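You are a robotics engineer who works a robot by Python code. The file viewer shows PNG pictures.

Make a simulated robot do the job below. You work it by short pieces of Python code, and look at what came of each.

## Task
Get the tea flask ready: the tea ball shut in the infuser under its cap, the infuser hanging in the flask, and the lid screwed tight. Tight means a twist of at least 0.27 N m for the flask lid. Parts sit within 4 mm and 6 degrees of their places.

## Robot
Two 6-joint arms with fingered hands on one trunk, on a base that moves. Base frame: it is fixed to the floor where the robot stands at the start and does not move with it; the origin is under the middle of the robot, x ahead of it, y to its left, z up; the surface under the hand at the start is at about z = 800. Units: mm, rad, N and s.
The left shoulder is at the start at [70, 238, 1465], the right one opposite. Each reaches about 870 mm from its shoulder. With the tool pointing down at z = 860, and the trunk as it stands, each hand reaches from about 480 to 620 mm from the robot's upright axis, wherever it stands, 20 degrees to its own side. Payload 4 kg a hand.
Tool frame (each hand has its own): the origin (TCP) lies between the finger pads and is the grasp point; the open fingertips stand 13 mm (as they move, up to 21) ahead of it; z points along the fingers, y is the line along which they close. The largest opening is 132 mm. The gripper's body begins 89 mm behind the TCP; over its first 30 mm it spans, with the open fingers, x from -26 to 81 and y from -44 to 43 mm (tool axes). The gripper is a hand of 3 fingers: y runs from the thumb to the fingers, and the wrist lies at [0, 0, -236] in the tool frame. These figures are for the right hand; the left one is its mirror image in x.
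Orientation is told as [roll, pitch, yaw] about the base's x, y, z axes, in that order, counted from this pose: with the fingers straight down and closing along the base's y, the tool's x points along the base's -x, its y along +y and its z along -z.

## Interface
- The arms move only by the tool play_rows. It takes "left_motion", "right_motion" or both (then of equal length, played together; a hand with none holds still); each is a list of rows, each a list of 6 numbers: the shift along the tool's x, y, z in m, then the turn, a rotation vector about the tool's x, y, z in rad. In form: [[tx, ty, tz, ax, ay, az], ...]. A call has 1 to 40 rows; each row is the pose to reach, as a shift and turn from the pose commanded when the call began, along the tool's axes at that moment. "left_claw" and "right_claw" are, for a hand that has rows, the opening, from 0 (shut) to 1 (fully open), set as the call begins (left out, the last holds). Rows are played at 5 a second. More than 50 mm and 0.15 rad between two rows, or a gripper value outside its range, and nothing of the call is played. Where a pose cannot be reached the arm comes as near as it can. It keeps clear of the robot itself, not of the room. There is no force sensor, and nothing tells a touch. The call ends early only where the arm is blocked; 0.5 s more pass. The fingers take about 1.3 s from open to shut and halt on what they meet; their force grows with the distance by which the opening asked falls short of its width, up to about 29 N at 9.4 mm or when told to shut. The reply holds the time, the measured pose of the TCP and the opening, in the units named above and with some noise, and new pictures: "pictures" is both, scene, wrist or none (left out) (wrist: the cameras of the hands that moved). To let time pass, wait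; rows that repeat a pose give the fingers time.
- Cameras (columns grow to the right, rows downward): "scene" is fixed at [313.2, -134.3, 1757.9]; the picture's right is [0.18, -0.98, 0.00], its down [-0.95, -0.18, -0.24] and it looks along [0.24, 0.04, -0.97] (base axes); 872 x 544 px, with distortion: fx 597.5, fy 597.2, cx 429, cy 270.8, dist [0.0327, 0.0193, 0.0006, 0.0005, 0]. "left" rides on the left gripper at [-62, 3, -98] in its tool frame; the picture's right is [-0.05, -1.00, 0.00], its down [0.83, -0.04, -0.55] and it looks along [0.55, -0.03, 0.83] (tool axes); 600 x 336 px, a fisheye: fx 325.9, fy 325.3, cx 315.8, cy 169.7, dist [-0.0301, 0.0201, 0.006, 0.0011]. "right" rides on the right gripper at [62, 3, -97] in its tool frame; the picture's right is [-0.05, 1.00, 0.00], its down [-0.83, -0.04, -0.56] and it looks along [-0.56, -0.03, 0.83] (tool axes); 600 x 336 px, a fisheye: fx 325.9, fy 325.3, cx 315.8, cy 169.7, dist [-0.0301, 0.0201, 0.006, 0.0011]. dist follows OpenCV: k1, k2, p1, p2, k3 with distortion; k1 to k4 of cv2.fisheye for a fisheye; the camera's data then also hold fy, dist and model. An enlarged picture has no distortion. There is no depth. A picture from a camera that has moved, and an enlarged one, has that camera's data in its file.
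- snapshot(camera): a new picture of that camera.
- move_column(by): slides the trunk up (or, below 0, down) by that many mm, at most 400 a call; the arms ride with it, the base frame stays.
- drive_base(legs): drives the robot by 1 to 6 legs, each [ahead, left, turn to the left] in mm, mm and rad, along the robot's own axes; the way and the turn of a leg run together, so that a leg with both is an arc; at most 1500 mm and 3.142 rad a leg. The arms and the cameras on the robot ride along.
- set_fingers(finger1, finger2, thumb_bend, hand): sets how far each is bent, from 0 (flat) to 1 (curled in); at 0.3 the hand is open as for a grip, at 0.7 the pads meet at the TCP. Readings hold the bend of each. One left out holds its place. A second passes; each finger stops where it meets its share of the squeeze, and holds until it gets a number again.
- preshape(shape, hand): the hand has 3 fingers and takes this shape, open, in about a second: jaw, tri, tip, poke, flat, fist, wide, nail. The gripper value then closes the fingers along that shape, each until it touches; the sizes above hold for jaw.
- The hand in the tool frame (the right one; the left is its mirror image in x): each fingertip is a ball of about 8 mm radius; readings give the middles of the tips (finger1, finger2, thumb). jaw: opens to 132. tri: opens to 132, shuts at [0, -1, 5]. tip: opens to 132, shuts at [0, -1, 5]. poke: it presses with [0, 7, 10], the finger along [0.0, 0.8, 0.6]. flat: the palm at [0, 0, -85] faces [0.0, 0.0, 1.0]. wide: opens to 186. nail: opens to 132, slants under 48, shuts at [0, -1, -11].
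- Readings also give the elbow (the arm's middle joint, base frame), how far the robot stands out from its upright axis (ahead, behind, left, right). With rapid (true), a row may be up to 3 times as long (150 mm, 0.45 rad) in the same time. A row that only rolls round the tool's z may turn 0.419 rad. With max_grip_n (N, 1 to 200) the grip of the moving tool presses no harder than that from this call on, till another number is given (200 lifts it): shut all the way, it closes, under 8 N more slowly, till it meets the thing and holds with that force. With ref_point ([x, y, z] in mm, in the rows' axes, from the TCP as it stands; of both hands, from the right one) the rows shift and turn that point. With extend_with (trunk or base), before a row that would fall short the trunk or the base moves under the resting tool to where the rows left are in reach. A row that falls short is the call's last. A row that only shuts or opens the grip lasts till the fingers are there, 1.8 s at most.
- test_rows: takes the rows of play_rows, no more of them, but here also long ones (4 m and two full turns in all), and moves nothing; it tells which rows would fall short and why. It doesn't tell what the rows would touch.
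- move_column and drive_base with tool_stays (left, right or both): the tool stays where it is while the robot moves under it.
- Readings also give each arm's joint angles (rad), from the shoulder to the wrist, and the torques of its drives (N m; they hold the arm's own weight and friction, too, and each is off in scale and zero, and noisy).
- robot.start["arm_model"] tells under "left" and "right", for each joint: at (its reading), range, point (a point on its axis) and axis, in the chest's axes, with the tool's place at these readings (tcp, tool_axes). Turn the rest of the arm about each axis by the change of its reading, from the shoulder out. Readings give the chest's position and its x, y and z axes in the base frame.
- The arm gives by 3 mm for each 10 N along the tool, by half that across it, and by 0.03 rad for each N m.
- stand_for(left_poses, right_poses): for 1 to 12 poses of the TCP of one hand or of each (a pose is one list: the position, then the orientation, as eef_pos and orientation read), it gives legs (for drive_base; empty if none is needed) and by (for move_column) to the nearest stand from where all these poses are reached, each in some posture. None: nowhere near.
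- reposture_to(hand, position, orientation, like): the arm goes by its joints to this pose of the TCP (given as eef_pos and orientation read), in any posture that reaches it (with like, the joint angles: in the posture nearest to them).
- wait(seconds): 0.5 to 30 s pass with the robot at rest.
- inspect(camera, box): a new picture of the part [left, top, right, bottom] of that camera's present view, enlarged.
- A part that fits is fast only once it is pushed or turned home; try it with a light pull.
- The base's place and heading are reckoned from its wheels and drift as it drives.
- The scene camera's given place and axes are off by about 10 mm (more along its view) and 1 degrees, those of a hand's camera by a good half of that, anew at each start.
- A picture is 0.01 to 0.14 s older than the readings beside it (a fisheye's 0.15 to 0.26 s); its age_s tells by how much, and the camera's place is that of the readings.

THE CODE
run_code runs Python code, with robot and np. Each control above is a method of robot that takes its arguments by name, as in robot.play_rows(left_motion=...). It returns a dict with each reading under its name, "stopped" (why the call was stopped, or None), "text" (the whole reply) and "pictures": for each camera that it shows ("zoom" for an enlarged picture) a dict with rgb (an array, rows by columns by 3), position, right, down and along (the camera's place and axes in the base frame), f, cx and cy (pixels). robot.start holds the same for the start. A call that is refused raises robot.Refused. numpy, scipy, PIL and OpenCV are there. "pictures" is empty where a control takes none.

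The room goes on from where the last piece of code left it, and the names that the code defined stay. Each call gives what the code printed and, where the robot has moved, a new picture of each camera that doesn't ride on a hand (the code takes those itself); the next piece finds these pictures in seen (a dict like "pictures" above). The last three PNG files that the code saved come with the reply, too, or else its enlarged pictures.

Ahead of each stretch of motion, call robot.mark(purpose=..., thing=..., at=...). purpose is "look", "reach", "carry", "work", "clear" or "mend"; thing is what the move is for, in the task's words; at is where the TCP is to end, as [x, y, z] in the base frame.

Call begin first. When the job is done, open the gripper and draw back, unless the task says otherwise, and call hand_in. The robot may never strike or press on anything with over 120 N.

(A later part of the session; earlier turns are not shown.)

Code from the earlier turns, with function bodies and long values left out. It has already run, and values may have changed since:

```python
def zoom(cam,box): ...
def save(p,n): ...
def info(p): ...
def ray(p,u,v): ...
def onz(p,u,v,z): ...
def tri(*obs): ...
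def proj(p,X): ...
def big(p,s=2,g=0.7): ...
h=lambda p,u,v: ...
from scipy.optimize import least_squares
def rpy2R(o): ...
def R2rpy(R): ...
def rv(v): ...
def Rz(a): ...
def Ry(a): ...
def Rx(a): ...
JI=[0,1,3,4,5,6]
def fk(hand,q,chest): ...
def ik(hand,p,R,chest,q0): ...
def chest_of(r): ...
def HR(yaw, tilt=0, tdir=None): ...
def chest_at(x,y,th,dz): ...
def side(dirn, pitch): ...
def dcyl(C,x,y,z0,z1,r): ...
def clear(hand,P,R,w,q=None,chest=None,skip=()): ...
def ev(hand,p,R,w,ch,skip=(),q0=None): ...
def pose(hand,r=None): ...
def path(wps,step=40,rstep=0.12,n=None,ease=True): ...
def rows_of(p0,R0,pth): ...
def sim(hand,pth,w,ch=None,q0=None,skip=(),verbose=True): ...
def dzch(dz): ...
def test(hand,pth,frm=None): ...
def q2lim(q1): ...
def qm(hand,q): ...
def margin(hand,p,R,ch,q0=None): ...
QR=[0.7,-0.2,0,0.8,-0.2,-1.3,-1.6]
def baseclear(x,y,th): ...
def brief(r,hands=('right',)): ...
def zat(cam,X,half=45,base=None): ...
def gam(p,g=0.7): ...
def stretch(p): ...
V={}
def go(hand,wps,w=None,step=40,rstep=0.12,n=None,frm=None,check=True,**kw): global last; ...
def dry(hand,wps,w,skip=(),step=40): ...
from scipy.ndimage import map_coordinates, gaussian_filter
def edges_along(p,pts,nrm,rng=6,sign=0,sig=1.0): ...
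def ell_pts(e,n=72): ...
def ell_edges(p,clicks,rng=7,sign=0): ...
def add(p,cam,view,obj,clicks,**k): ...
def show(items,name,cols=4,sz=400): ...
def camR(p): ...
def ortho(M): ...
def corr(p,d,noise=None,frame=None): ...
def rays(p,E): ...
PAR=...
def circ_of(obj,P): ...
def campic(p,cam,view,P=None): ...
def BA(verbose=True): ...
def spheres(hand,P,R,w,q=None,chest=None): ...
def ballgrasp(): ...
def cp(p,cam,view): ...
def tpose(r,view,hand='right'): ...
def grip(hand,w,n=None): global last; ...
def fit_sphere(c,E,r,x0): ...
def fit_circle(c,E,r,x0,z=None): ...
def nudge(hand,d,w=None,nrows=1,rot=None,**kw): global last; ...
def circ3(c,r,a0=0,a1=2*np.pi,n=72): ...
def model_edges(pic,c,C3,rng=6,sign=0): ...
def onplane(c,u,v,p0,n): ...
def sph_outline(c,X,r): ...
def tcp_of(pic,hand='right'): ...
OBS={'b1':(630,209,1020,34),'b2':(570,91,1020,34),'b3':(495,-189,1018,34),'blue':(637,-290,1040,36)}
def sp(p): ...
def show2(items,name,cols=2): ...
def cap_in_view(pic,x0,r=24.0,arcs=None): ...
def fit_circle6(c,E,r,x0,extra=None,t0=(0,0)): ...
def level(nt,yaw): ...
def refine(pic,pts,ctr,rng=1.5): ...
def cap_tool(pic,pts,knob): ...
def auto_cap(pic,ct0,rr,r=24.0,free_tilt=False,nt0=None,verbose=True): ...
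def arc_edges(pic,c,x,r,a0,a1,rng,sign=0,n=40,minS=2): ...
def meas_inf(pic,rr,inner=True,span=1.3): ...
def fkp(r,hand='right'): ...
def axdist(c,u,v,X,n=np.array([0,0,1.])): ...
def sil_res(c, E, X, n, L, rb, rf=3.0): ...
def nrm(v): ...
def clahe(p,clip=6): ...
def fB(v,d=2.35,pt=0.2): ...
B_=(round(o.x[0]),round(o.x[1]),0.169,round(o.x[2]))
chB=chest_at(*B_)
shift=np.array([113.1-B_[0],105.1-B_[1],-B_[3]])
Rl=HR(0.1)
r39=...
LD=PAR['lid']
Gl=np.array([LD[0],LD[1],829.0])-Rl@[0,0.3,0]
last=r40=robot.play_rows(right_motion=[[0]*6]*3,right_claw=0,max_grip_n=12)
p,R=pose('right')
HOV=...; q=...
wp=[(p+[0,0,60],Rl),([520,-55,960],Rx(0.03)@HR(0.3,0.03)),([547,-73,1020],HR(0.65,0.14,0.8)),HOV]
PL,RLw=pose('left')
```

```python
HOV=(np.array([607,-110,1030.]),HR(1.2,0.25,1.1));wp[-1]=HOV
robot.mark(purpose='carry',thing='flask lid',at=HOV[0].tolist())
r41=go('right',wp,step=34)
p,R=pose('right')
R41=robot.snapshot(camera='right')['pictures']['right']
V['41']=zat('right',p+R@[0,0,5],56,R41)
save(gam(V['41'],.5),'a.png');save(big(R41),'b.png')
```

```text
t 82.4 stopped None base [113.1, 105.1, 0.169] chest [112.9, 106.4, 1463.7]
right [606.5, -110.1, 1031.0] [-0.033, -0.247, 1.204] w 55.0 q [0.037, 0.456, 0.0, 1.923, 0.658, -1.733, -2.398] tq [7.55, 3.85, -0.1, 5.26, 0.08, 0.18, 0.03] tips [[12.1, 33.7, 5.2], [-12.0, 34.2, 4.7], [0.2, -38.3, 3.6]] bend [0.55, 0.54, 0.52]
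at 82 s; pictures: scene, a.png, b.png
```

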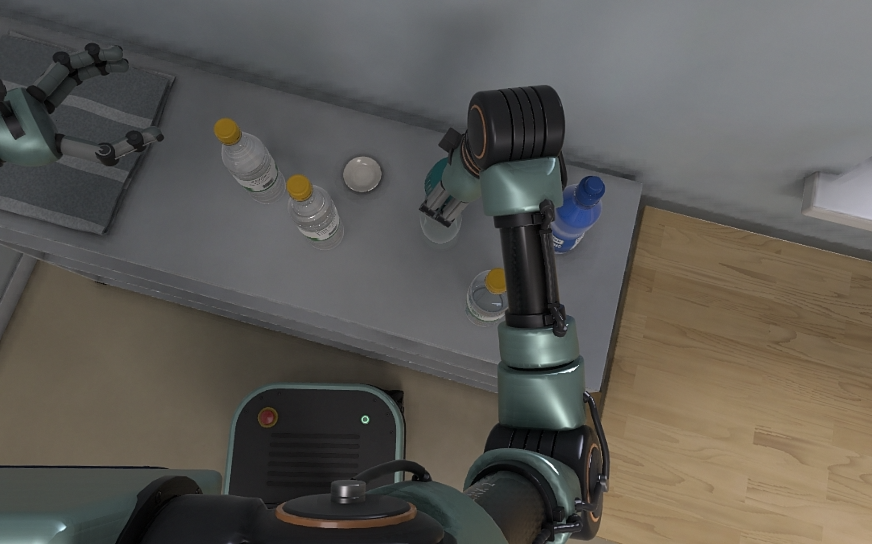

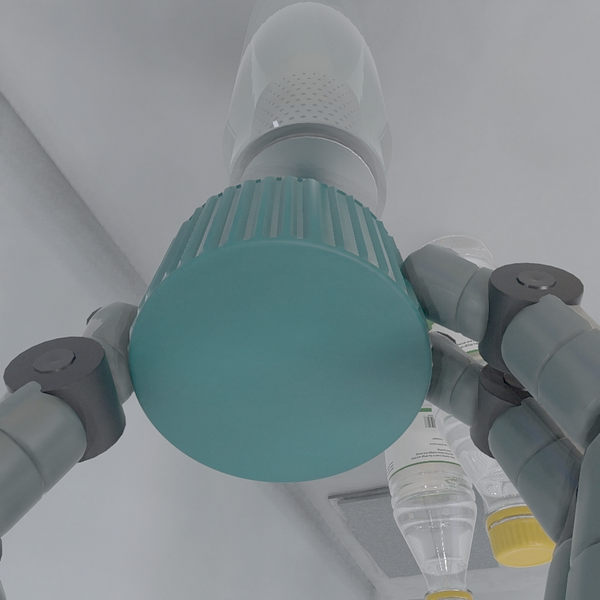

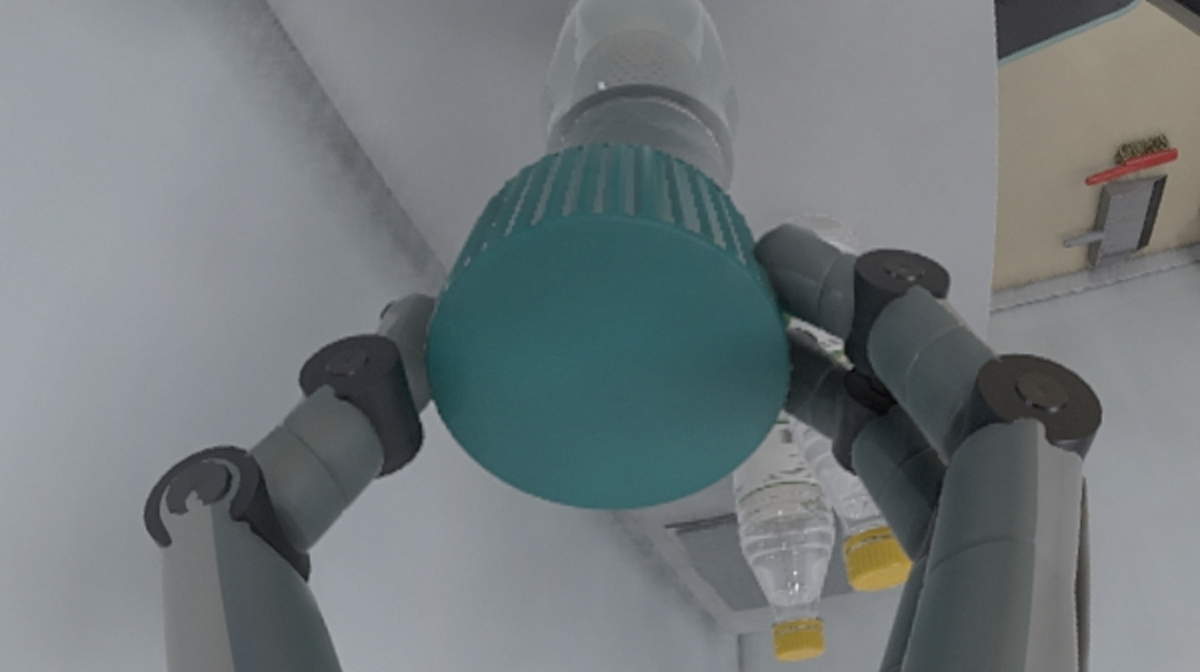

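```python
V['41fl']=zat('right',[607,-97,954],40,R41)
robot.mark(purpose='reach',thing='flask',at=[440,25,950])
last=r42=robot.drive_base(legs=[[-213.4,-222.3,0]],tool_stays='right');brief(last,('right','left'))
```

```text
t 89.0 stopped None base [-61.5, -150.1, 0.169] chest [-59.9, -150.5, 1464.7]
right [605.2, -110.8, 1031.0] [-0.033, -0.247, 1.204] w 55.0 q [0.791, -0.215, 0.0, 0.852, 0.021, -1.47, -2.464] tq [16.92, -3.82, -0.15, 6.51, 0.17, 0.0, 0.05] tips [[12.1, 33.7, 5.2], [-12.0, 34.2, 4.7], [0.2, -38.3, 3.6]] bend [0.55, 0.54, 0.52]
left [437.0, 22.2, 1103.5] [-0.001, -1.371, -0.886] w 90.7 q [-0.037, 0.169, 0.0, 1.714, 1.454, -1.068, 0.23] tq [6.44, 1.78, 0.11, 6.41, 0.9, 0.3, 0.01] tips [[-11.7, 53.7, 4.3], [12.4, 53.9, 4.4], [0.9, -54.8, 3.9]] bend [0.42, 0.42, 0.43]
at 89 s; pictures: scene, 289_zoom.png
```

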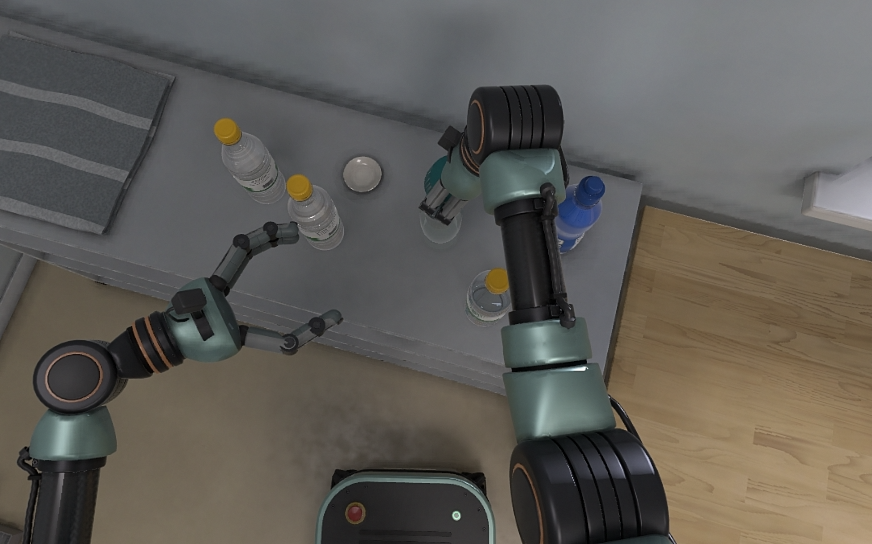

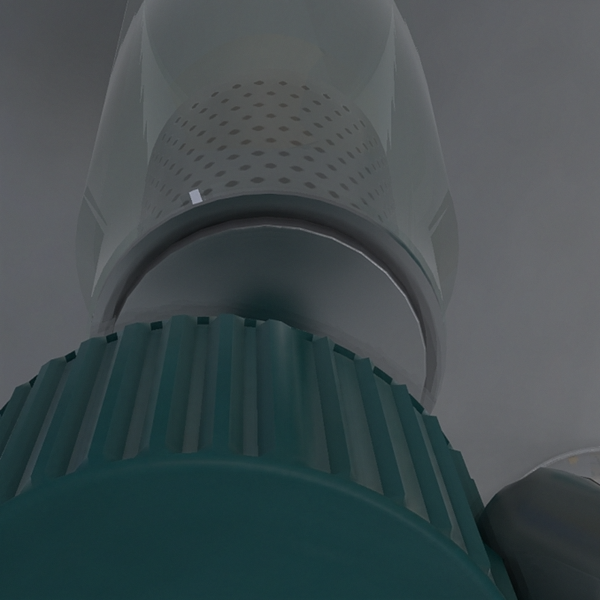

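```python
last=r43=robot.move_column(by=-153,tool_stays='right');brief(last,('right','left'))
R43=robot.snapshot(camera='right')['pictures']['right'];L43=robot.snapshot(camera='left')['pictures']['left']
V['43fl']=zat('right',[607,-97,954],40,R43)
V['43L']=zat('left',[607,-97,975],75,L43);V['43Lb']=zat('left',[607,-97,860],75,L43)
save(big(L43),'a.png');save(np.vstack([np.hstack([stretch(V['41fl']),stretch(V['43fl'])]),np.hstack([stretch(V['43L']),stretch(V['43Lb'])])]),'b.png')
```

```text
t 92.0 stopped None base [-61.4, -150.0, 0.169] chest [-59.9, -149.4, 1311.5]
right [605.5, -111.7, 1031.7] [-0.033, -0.247, 1.204] w 54.9 q [0.915, -0.244, 0.0, 1.119, 0.017, -1.857, -2.416] tq [18.34, -3.24, -0.1, 5.61, 0.18, 0.19, 0.03] tips [[12.1, 33.7, 5.2], [-12.0, 34.2, 4.7], [0.2, -38.3, 3.6]] bend [0.55, 0.54, 0.52]
left [436.2, 23.9, 949.7] [0.002, -1.373, -0.886] w 90.7 q [-0.035, 0.169, 0.0, 1.714, 1.454, -1.068, 0.23] tq [6.51, 2.24, -0.23, 6.64, 0.82, 0.24, -0.12] tips [[-11.7, 53.7, 4.3], [12.4, 53.9, 4.4], [0.9, -54.8, 3.9]] bend [0.42, 0.42, 0.43]
at 92 s; pictures: scene, a.png, b.png
```

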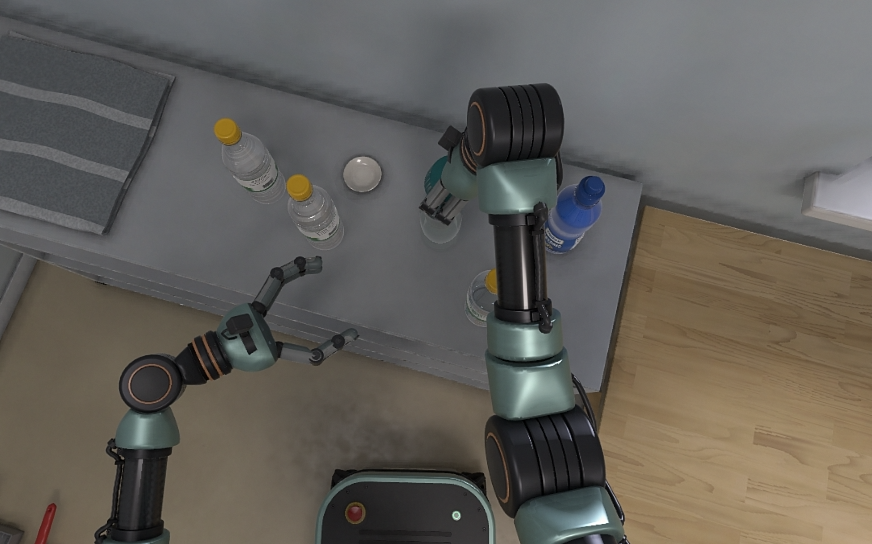

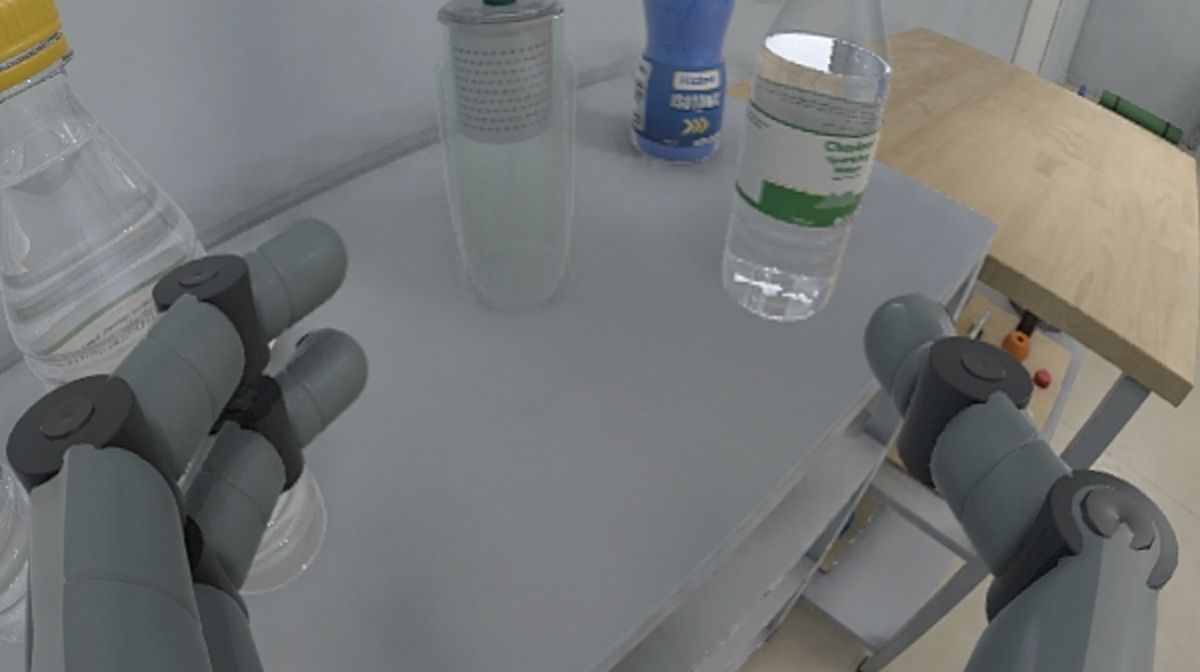

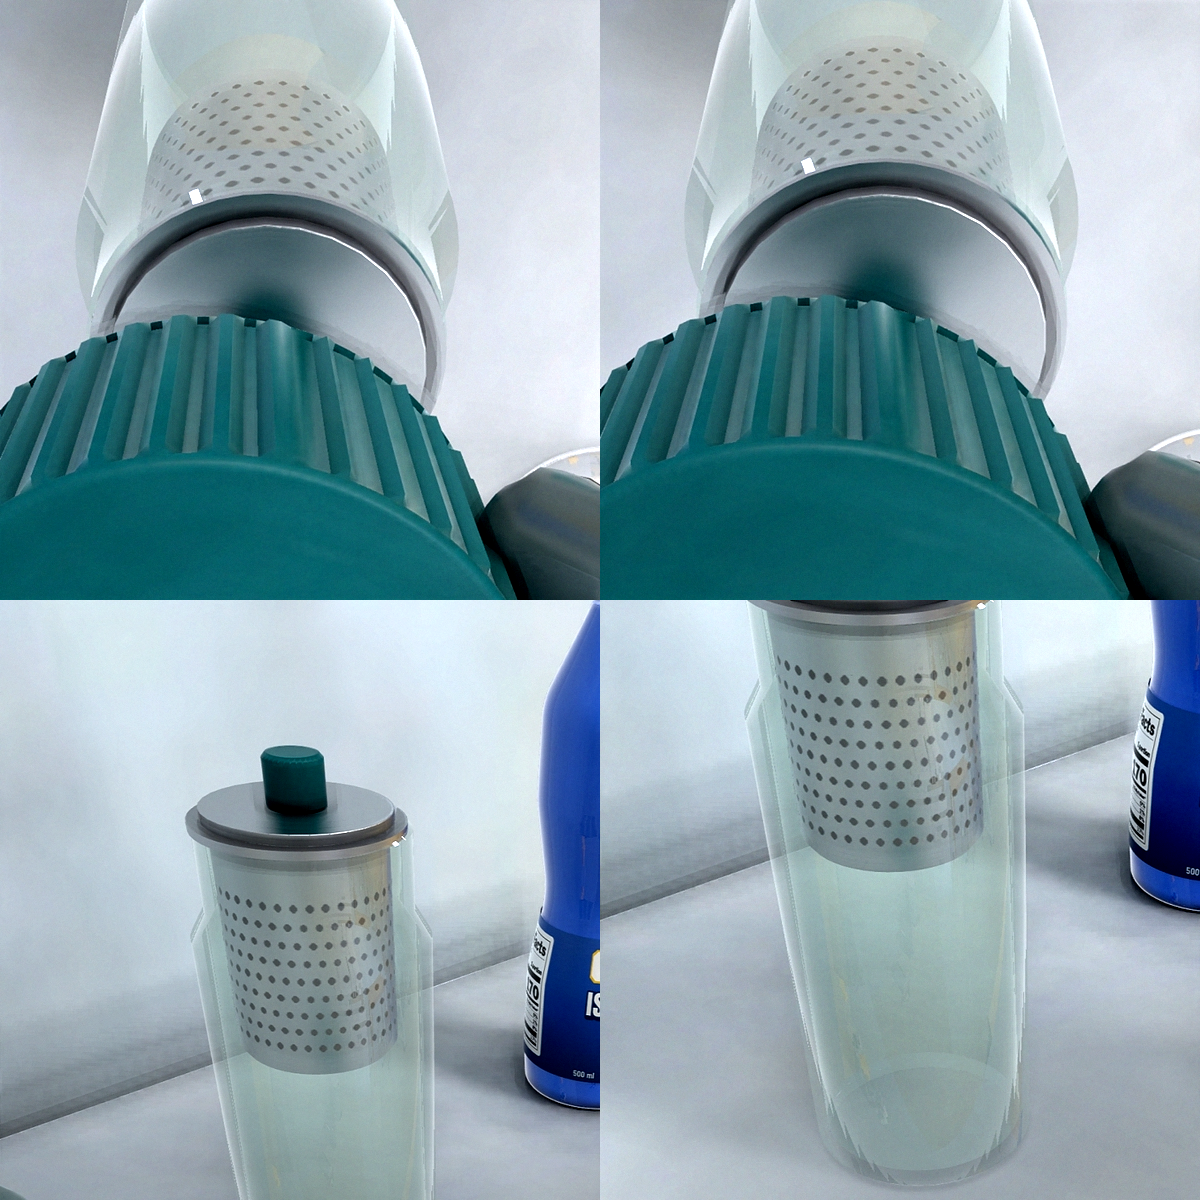

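```python
def lid_tool(pic,ct0,nt0=np.array([0,0,-1.]),verbose=True):
    c=corr(pic,PAR['right']);p,R=tcp_of(pic);n=R@nt0;x=np.r_[p+R@ct0,-n[1],n[0]];s=c['f']/100.
    a=np.arctan2(R[1,0],R[0,0])
    for rng in(2.0,0.6,0.35):
        Es=[]
        for a0,a1 in((a+1.85,a+2*np.pi-1.85),(a-0.9,a+0.9)):
            C3=circ3([0,0,0],LD[3],a0,a1,40)@rv([x[3],x[4],0]).T+x[:3];E,sg=model_edges(pic,c,C3,rng*s if a0>a else min(rng,0.6)*s);Es.append(E)
        E=np.vstack(Es) if rng<2 else np.vstack(Es)
        x,res=fit_circle6(c,E,LD[3],x[:3],t0=x[3:])
    ct=R.T@(x[:3]-p);nt=R.T@nrm(x[3:])
    if verbose: print('lid',x[:3].round(1),'tilt',x[3:].round(3),'res',res,'tool',ct.round(2),nt.round(3))
    return x,ct,nt,E
p,R=pose('right')
V['43']=zat('right',p+R@[0,0,0],52,R43)
l40=lid_tool(V['40'],np.array([0,-1,-12.]));l41=lid_tool(V['41'],l40[1],l40[2]);l43=lid_tool(V['43'],l41[1],l41[2])
def cap_arc(pic,x0):
    c=corr(pic,PAR['right']);p,R=tcp_of(pic);a=np.arctan2(R[1,0],R[0,0]);x=np.array(x0,float);im=gaussian_filter(pic['rgb'].astype(float).mean(2),0.8);s=c['f']/160
    for rng in(4,1,0.5):
        P=proj(c,circ3(x,24,a-1.2,a+1.0,50));T=np.gradient(P,axis=0);N=np.c_[T[:,1],-T[:,0]];N/=np.linalg.norm(N,axis=1)[:,None];E=[]
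        for q,n in zip(P,N):
            xy=q+np.arange(-rng*s,rng*s,0.25)[:,None]*n;f=lambda o:map_coordinates(im,[(xy+o*n)[:,1],(xy+o*n)[:,0]],order=1)
            g=f(0)-0.5*(f(0.35*s)+f(-0.35*s));E.append(xy[np.argmax(g)])
        E=np.array(E);o,D=rays(c,E);X=o+D*((x[2]-o[2])/D[:,2])[:,None]
        x=np.r_[least_squares(lambda v:np.hypot(X[:,0]-v[0],X[:,1]-v[1])-24,x[:2],loss='cauchy',f_scale=0.15).x,x[2]]
    return x,E
k41=cap_arc(V['41fl'],[608.5,-96.5,955]);k43=cap_arc(V['43fl'],[608.5,-96.5,955]);print(k41[0],k43[0])
show2([(sp(V['43']),l43[3]),(sp(V['43fl']),k43[1]),(sp(V['40']),l40[3]),(sp(V['41fl']),k41[1])],'a.png')
```

```text
lid [516.6 -55.7 838.9] tilt [ 0.008 -0.005] res 0.07 tool [ -0.9   -1.19 -11.73] [ 0.009 -0.005 -1.   ]
lid [ 608.2 -111.2 1043.4] tilt [ 0.227 -0.109] res 0.11 tool [ -1.18  -1.46 -11.75] [ 0.004 -0.01  -1.   ]
lid [ 606.6 -114.1 1044. ] tilt [ 0.225 -0.11 ] res 0.11 tool [ -1.18  -1.39 -12.03] [ 0.002 -0.009 -1.   ]
[609.41025923 -94.91955327 955.        ] [605.71165987 -98.05044491 955.        ]
at 92 s; pictures: a.png
```

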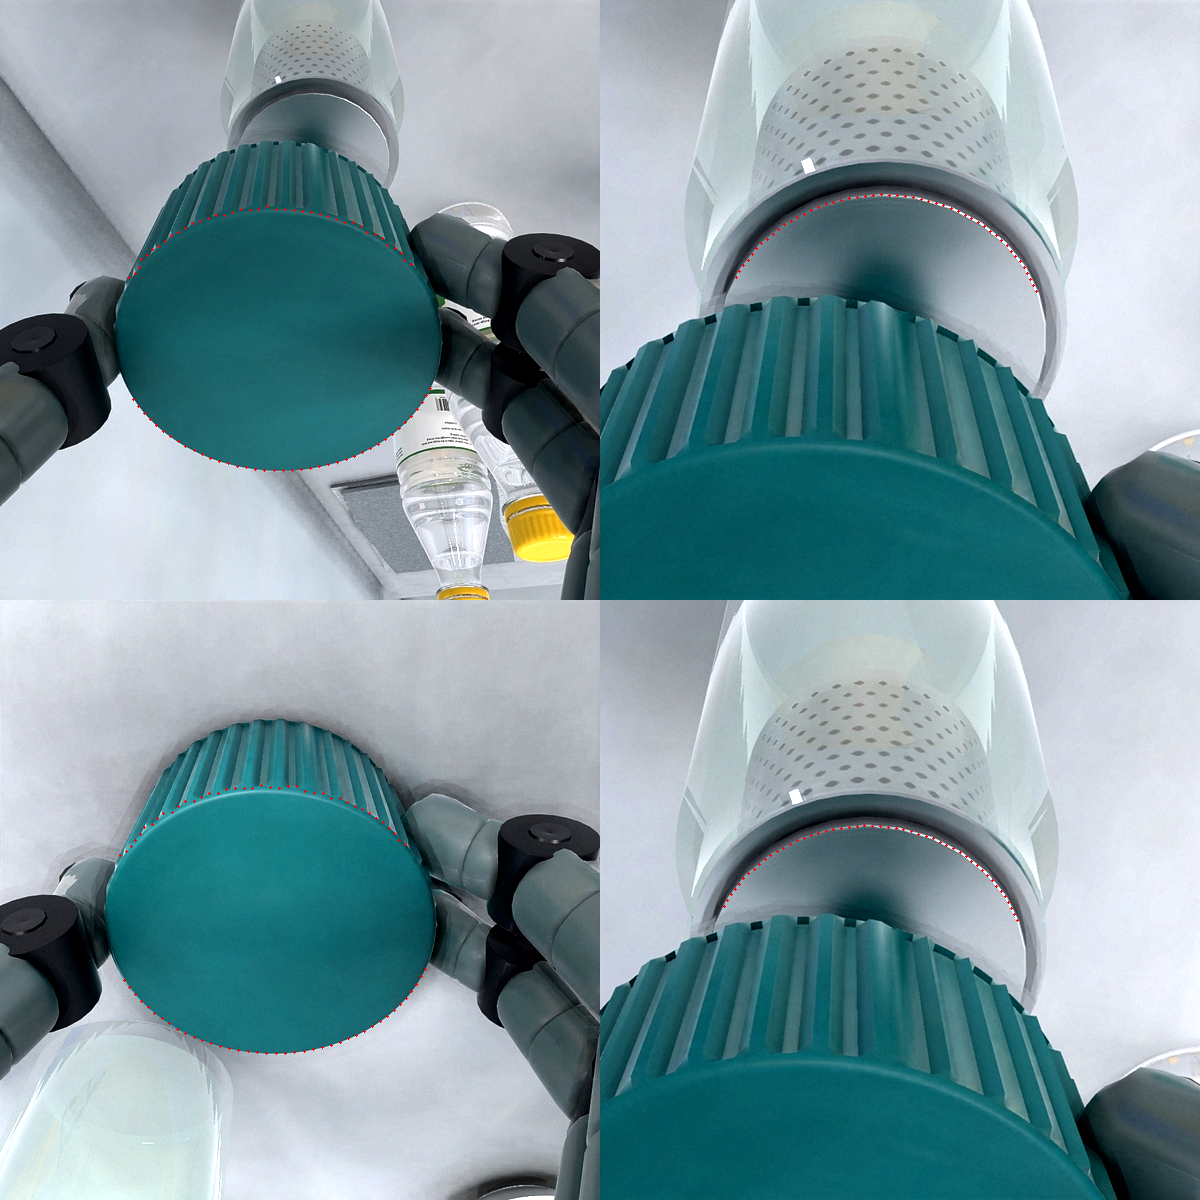

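```python
FB=np.array([603.8,-99.6]);ctL=np.array([-1.1,-1.4,-11.9]);ntL=np.array([0.003,-0.007,-1]);ntL/=np.linalg.norm(ntL)
Rs=level(ntL,1.65);botL=ctL-37*ntL
T1=np.r_[FB,973]-Rs@botL;print(T1)
dry('right',[(T1+[0,-3,22],HR(1.5,0.08,1.1)),(T1,Rs),(T1-[0,0,42],Rs)],55,skip=['lid'])
robot.mark(purpose='carry',thing='flask lid',at=(T1-[0,0,35]).tolist())
r44=go('right',[(T1+[0,-3,22],HR(1.5,0.08,1.1)),(T1,Rs)],rstep=0.11,step=25)
V['44R']=zat('right',np.r_[FB,950],42);V['44L']=zoom('left',[180,0,320,40])
save(np.hstack([stretch(V['44R']),stretch(V['44L'])]),'a.png')
```

```text
[ 602.57730637 -100.83632517  998.09384527]
0 [ 605 -111 1032] [ 0.94 -0.24  1.07  0.01 -1.85 -2.44] err 0.0 [('neck', 49), ('b3', 74)]
1 [ 604 -109 1030] [ 0.97 -0.25  1.02 -0.01 -1.85 -2.51] err 0.0 [('neck', 48), ('b3', 73)]
2 [ 603 -106 1027] [ 1.   -0.27  0.94 -0.05 -1.85 -2.59] err 0.0 [('neck', 45), ('b3', 71)]
3 [ 603 -104 1021] [ 1.04 -0.28  0.85 -0.08 -1.83 -2.67] err 0.0 [('neck', 41), ('flask', 67)]
4 [ 603 -102 1013] [ 1.08 -0.29  0.74 -0.11 -1.8  -2.74] err 0.0 [('neck', 33), ('flask', 59)]
5 [ 603 -101  994] [ 1.11 -0.3   0.62 -0.13 -1.74 -2.81] err 0.0 [('neck', 14), ('flask', 41)]
6 [ 603 -101  968] [ 1.1  -0.29  0.56 -0.13 -1.67 -2.8 ] err 0.0 [('neck', -5), ('flask', 15)]
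7 [ 603 -101  956] [ 1.11 -0.29  0.52 -0.13 -1.63 -2.8 ] err 0.0 [('neck', -5), ('flask', 3)]
every row is in reach
t 94.7 stopped None base [-61.4, -150.0, 0.169] chest [-59.9, -149.3, 1311.5]
right [601.1, -100.8, 997.4] [-0.01, -0.001, 1.651] w 54.9 q [1.08, -0.304, 0.0, 0.7, -0.148, -1.787, -2.815] tq [19.53, -3.37, -0.06, 5.71, 0.03, 0.01, 0.01] tips [[12.1, 33.7, 5.2], [-12.0, 34.2, 4.7], [0.2, -38.3, 3.6]] bend [0.55, 0.54, 0.52]
at 95 s; pictures: scene, a.png
```

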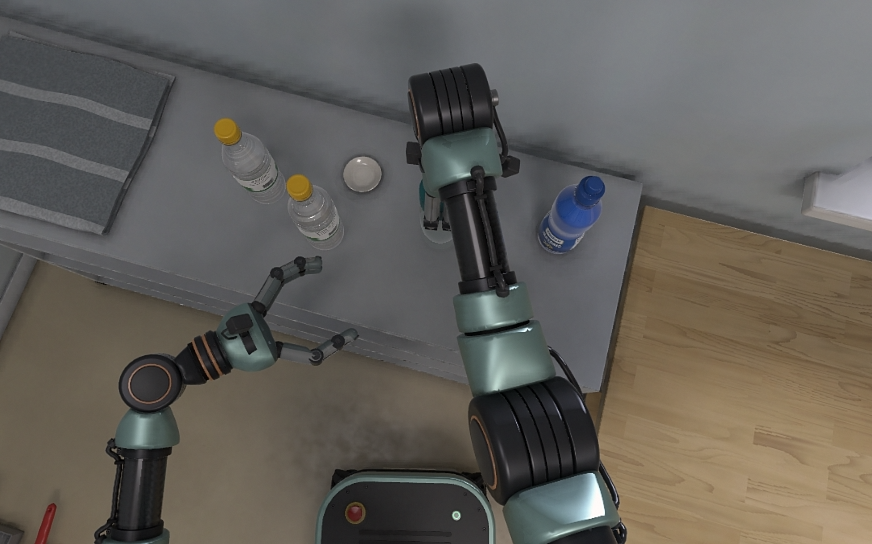

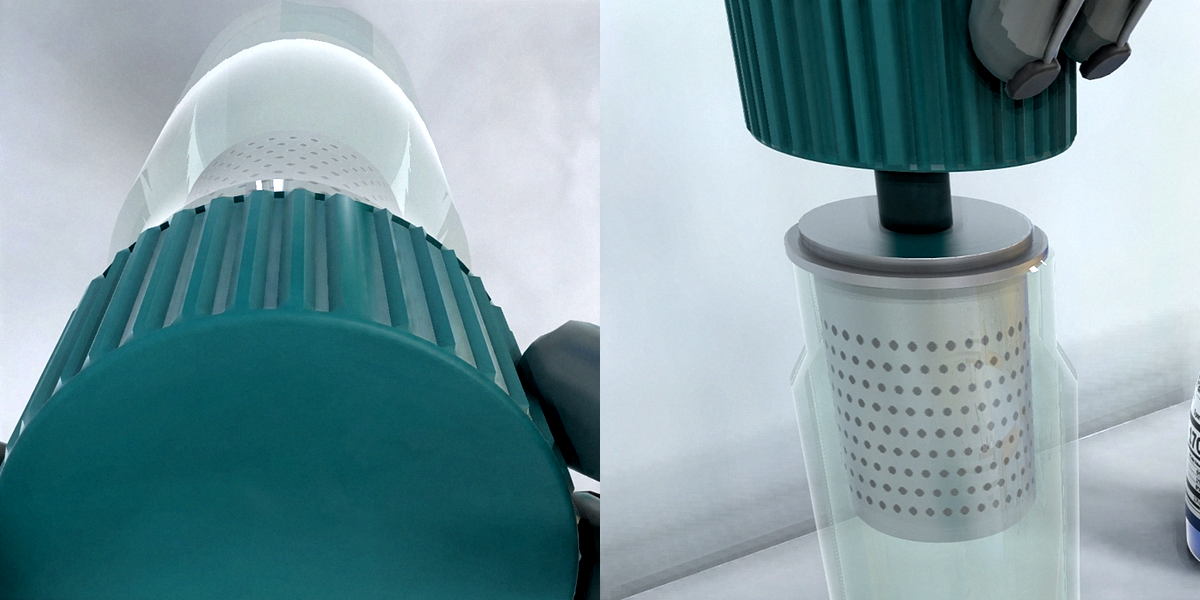

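```python
def az(c,pts,pic,rng=2):
    E=np.array(pts,float);E,_=edges_along(sp(pic),E,np.tile([1.,0],(len(E),1)),rng)
    D=rays(c,E)[1];return np.arctan2(D[:,1],D[:,0]),E
def axis_from(c,pic,l,r,name,dist=None):
    a,E1=az(c,l,pic);b,E2=az(c,r,pic);m=(a.mean()+b.mean())/2;hw=abs(a.mean()-b.mean())/2
    d=dist or np.hypot(*(FB-c['position'][:2]));print(name,'az %.4f'%m,'r %.2f'%(d*np.sin(hw)),'spread',(a.std()*d).round(2),(b.std()*d).round(2));return m,np.vstack([E1,E2])
cL=corr(V['44L'],PAR['left']);dL=np.hypot(*(FB-cL['position'][:2]))
mlid,e1=axis_from(cL,V['44L'],[(128,15),(135,60),(145,120)],[(476,100),(477,130)],'lid')
mn,e2=axis_from(cL,V['44L'],[(195,280),(199,310),(203,335)],[(454,280),(455,310),(457,335)],'neck')
mf,e3=axis_from(cL,V['44L'],[(184,241)],[(448,243)],'flange')
mb,e4=axis_from(cL,V['44L'],[(193,400),(208,500),(222,590)],[(478,400),(479,500),(480,590)],'body')
print('left view: lid left of neck by',(mlid-mn)*dL,'of body',(mlid-mb)*dL,'flange left of neck',(mf-mn)*dL,'view az',mn)
cR=corr(V['44R'],PAR['right']);l44=None
mR,e5=axis_from(cR,V['44R'],[(139,172),(160,134),(180,100)],[(441,172),(425,128),(413,98)],'bodyR')
p,R=tcp_of(V['44R']);lb=p+R@botL;v=lb-cR['position'];mRl=np.arctan2(v[1],v[0]);dR=np.hypot(*v[:2]);print('right view: lid left of body by',(mRl-mR)*dR,mR,dR,'lid bottom',lb)
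A=np.array([[-np.sin(mn),np.cos(mn)],[-np.sin(mR),np.cos(mR)]]);off=np.linalg.solve(A,[(mlid-mn)*dL,(mRl-mR)*dR]);print('lid minus flask',off)
show2([(sp(V['44L']),np.vstack([e1,e2,e3,e4])),(clahe(V['44R']),e5)],'a.png')
```

```text
lid az -0.6930 r 32.98 spread 0.1 0.04
neck az -0.6908 r 27.87 spread 0.12 0.15
flange az -0.6875 r 28.05 spread 0.0 0.0
body az -0.6897 r 33.39 spread 1.01 0.08
left view: lid left of neck by -0.6186474764331721 of body -0.9326360427778387 flange left of neck 0.9573165293304227 view az -0.6908156743251055
bodyR az 1.5114 r 30.99 spread 0.32 0.57
right view: lid left of body by 1.5511378217754723 1.5113872858174644 68.01860131016616 lid bottom [602.79158559 -99.06466561 973.03852938]
lid minus flask [-1.52655822  0.4593375 ]
at 95 s; pictures: a.png
```

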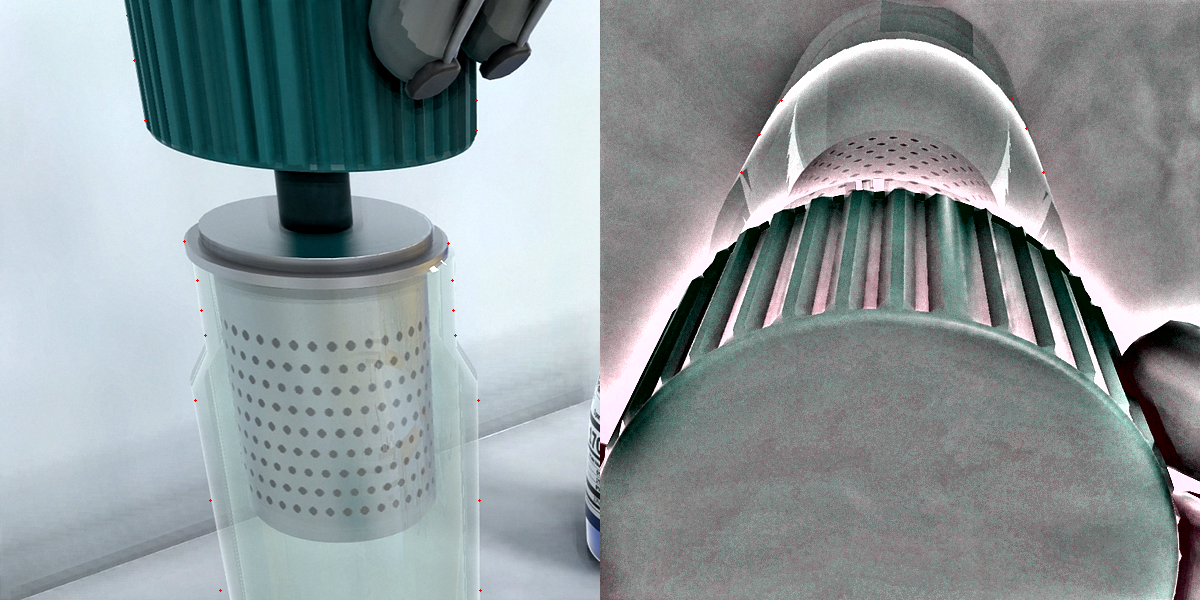

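```python
r45=nudge('right',[1.8,-0.2,-16.5],nrows=3)
V['45R']=zat('right',np.r_[FB,940],42);V['45L']=zoom('left',[180,0,320,40])
save(np.hstack([stretch(V['45R']),stretch(V['45L'])]),'a.png')
```

```text
t 95.7 stopped None base [-61.4, -150.0, 0.169] chest [-59.8, -149.2, 1311.5]
right [603.0, -102.0, 980.5] [-0.008, -0.001, 1.653] w 54.9 q [1.084, -0.297, 0.0, 0.644, -0.143, -1.733, -2.812] tq [19.6, -2.95, -0.1, 6.03, 0.06, 0.01, 0.07] tips [[12.1, 33.7, 5.2], [-12.0, 34.2, 4.7], [0.2, -38.3, 3.6]] bend [0.55, 0.54, 0.52]
at 96 s; pictures: scene, a.png
```

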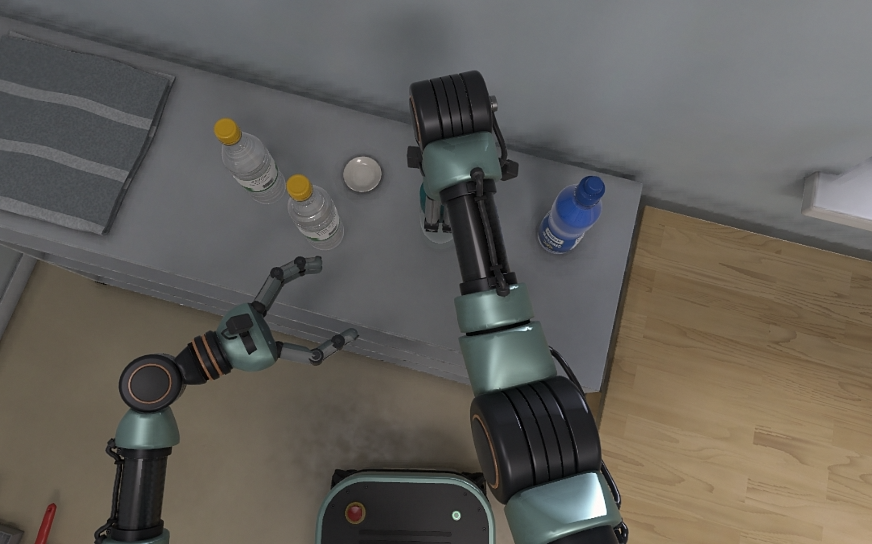

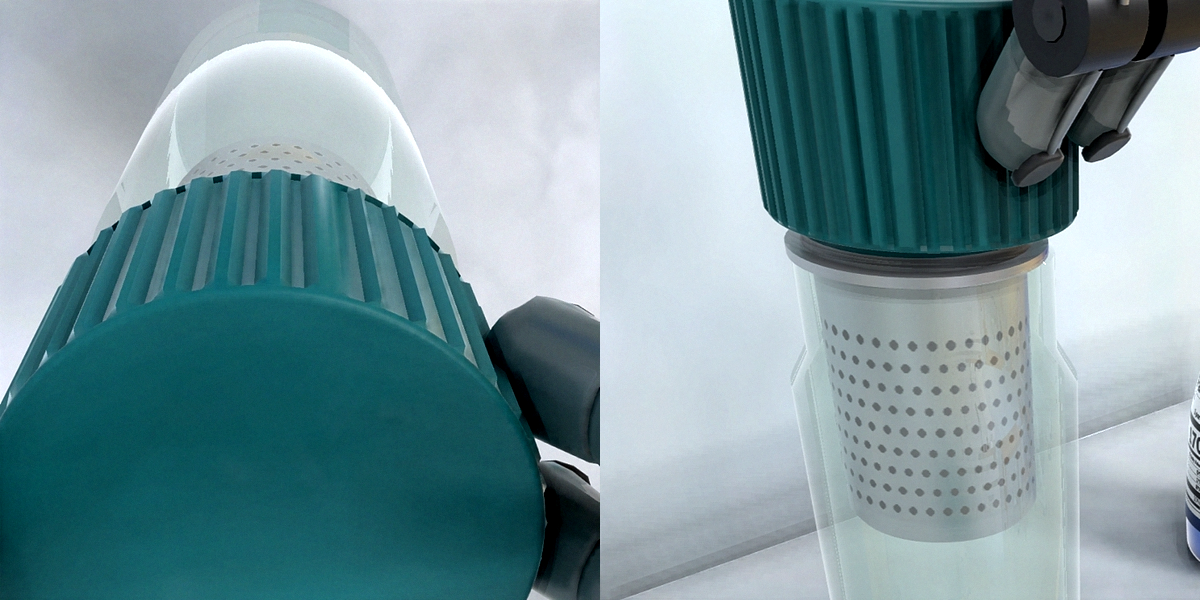

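```python
cL=corr(V['45L'],PAR['left'])
mlid,e1=axis_from(cL,V['45L'],[(142,60),(152,130),(162,200)],[(478,170),(478,205)],'lid')
mn,e2=axis_from(cL,V['45L'],[(195,280),(199,310),(203,335)],[(454,280),(455,310),(457,335)],'neck')
mf,e3=axis_from(cL,V['45L'],[(184,243)],[(448,246)],'flange')
cR=corr(V['45R'],PAR['right'])
mR,e5=axis_from(cR,V['45R'],[(112,200),(130,160),(158,108)],[(440,210),(421,160),(398,105)],'bodyR')
p,R=tcp_of(V['45R']);lb=p+R@botL;v=lb-cR['position'];mRl=np.arctan2(v[1],v[0]);dR=np.hypot(*v[:2])
print((mlid-mn)*dL,(mf-mn)*dL,(mRl-mR)*dR)
off=np.linalg.solve(A,[(mlid-mn)*dL,(mRl-mR)*dR]);print('lid minus flask',off,lb)
show2([(sp(V['45L']),np.vstack([e1,e2,e3])),(clahe(V['45R']),e5)],'a.png')
```

```text
lid az -0.6944 r 32.76 spread 0.26 0.05
neck az -0.6909 r 27.90 spread 0.12 0.15
flange az -0.6873 r 28.07 spread 0.0 0.0
bodyR az 1.5316 r 30.86 spread 0.22 0.72
-1.0219467661480048 1.041571719465913 0.17976906907454956
lid minus flask [-0.24681672 -1.12190702] [605.9903456  -99.31626142 955.91176538]
at 96 s; pictures: a.png
```

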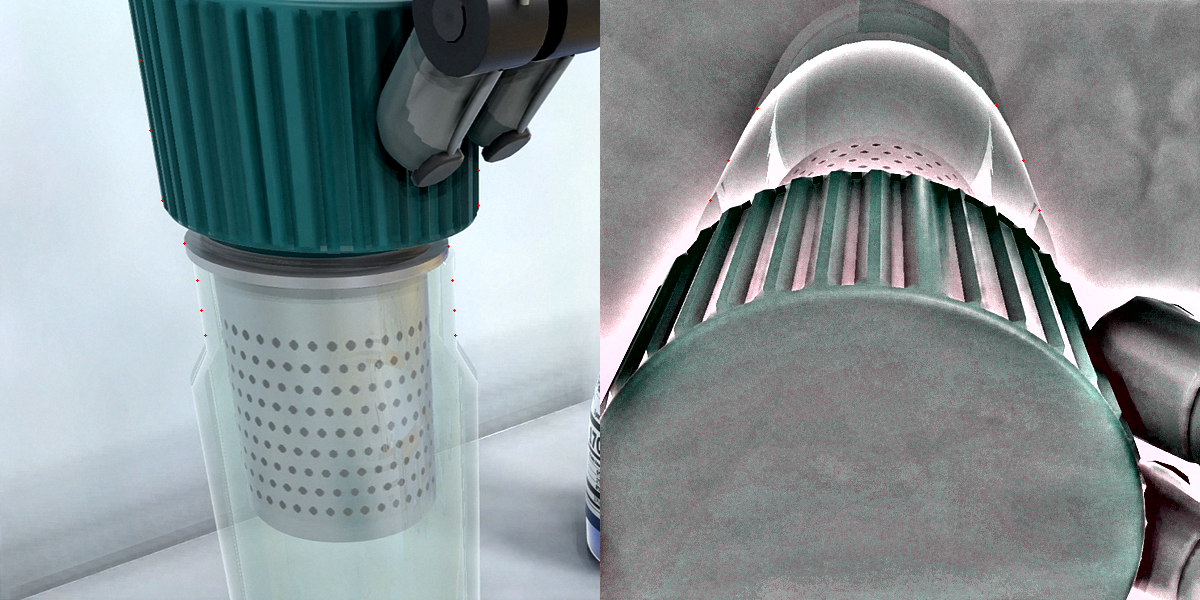

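```python
def steps(hand,ds,**kw):
    global last
    p,R=pose(hand);last=robot.play_rows(**{hand+'_motion':[[*(R.T@np.array(d,float)/1000).tolist(),0,0,0] for d in ds]},**kw);brief(last,(hand,));return last
r46=steps('right',[[.6,1.4,-1],[.6,1.4,-3.5],[.6,1.4,-7],[.6,1.4,-10.5]])
V['46L']=zoom('left',[180,0,320,40]);print(fkp(r45),fkp(r46))
save(stretch(V['46L']),'a.png')
```

```text
t 97.0 stopped None base [-61.4, -150.0, 0.169] chest [-61.9, -150.6, 1311.7]
right [604.6, -99.0, 974.4] [-0.008, -0.003, 1.653] w 55.5 q [1.101, -0.295, 0.0, 0.592, -0.134, -1.702, -2.805] tq [13.98, -2.45, -0.07, 2.93, 0.1, 0.23, 0.05] tips [[12.0, 31.3, 3.5], [-11.9, 33.6, 4.8], [0.0, -39.4, 4.0]] bend [0.56, 0.55, 0.52]
[ 600.8 -101.   984.2] [ 600.  -100.4  978.9]
at 97 s; pictures: scene, a.png
```

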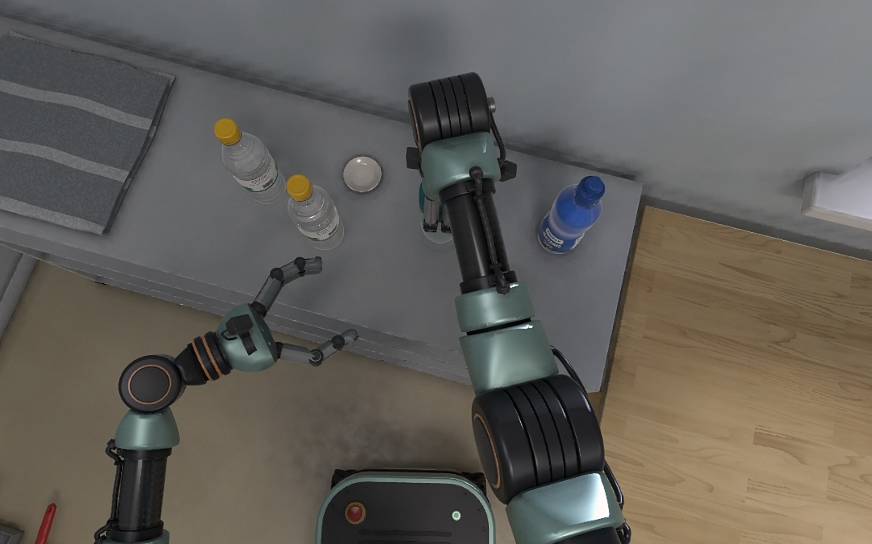

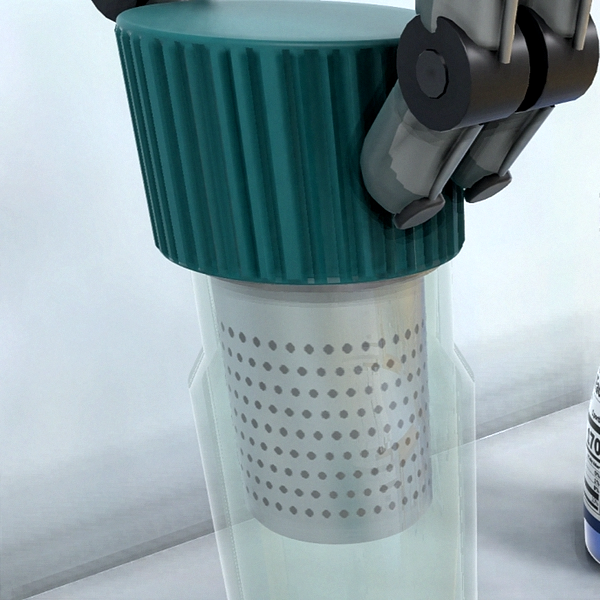

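```python
V['46R']=zat('right',np.r_[FB,935],42)
cL=corr(V['46L'],PAR['left'])
mlid,e1=axis_from(cL,V['46L'],[(127,100),(140,170),(154,240)],[(464,215),(464,238)],'lid')
mn,e2=axis_from(cL,V['46L'],[(194,285),(197,310),(201,335)],[(452,280),(453,310),(455,335)],'neck')
print('lid left of neck',(mlid-mn)*dL)
p,R=pose('right');V['46T']=zat('right',p,52);l46=lid_tool(V['46T'],ctL,ntL)
zz=zoom('left',[215,0,290,16])
save(np.vstack([np.hstack([stretch(V['46R']),stretch(zz)]),np.hstack([clahe(V['46R'])['rgb'],gam(zz,0.5)])]),'a.png')
```

```text
lid az -0.6824 r 32.88 spread 0.02 0.05
neck az -0.6884 r 27.94 spread 0.04 0.15
lid left of neck 1.7233642774684559
lid [607.  -96.7 989.9] tilt [0.021 0.024] res 0.06 tool [ -0.88  -2.44 -13.  ] [ 0.022 -0.029 -0.999]
at 97 s; pictures: a.png
```

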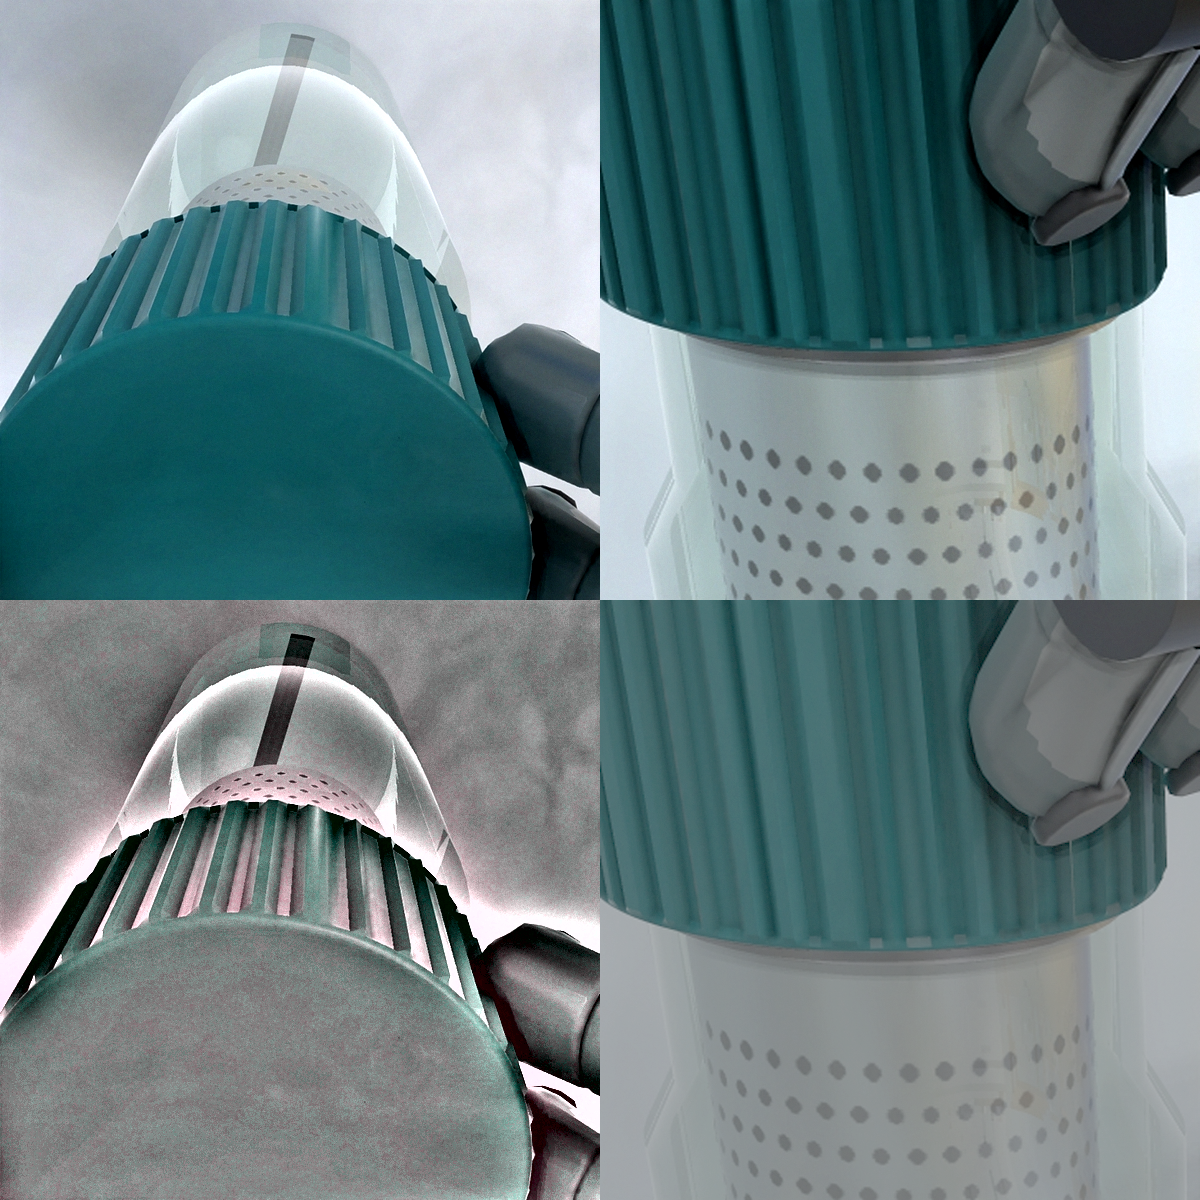

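```python
pic=V['46R'];cR=corr(pic,PAR['right'])
mR,e5=axis_from(cR,pic,[(113,238),(128,202),(158,135)],[(441,215),(424,175),(403,128)],'bodyR')
p,R=tcp_of(pic);lb=p+R@(l46[1]-37*l46[2]);v=lb-cR['position'];mRl=np.arctan2(v[1],v[0]);dR=np.hypot(*v[:2])
print((mRl-mR)*dR,'lid bottom',lb)
off=np.linalg.solve(A,[(mlid-mn)*dL,(mRl-mR)*dR]);print('lid minus flask',off)
# flask base outline gives its distance too
show2([(clahe(pic),e5),(clahe(V['45R']),[])],'a.png')
```

```text
bodyR az 1.5572 r 30.08 spread 0.27 0.66
-1.7123085217223681 lid bottom [606.15266458 -95.93283277 952.89798079]
lid minus flask [1.76170512 0.77960928]
at 97 s; pictures: a.png
```

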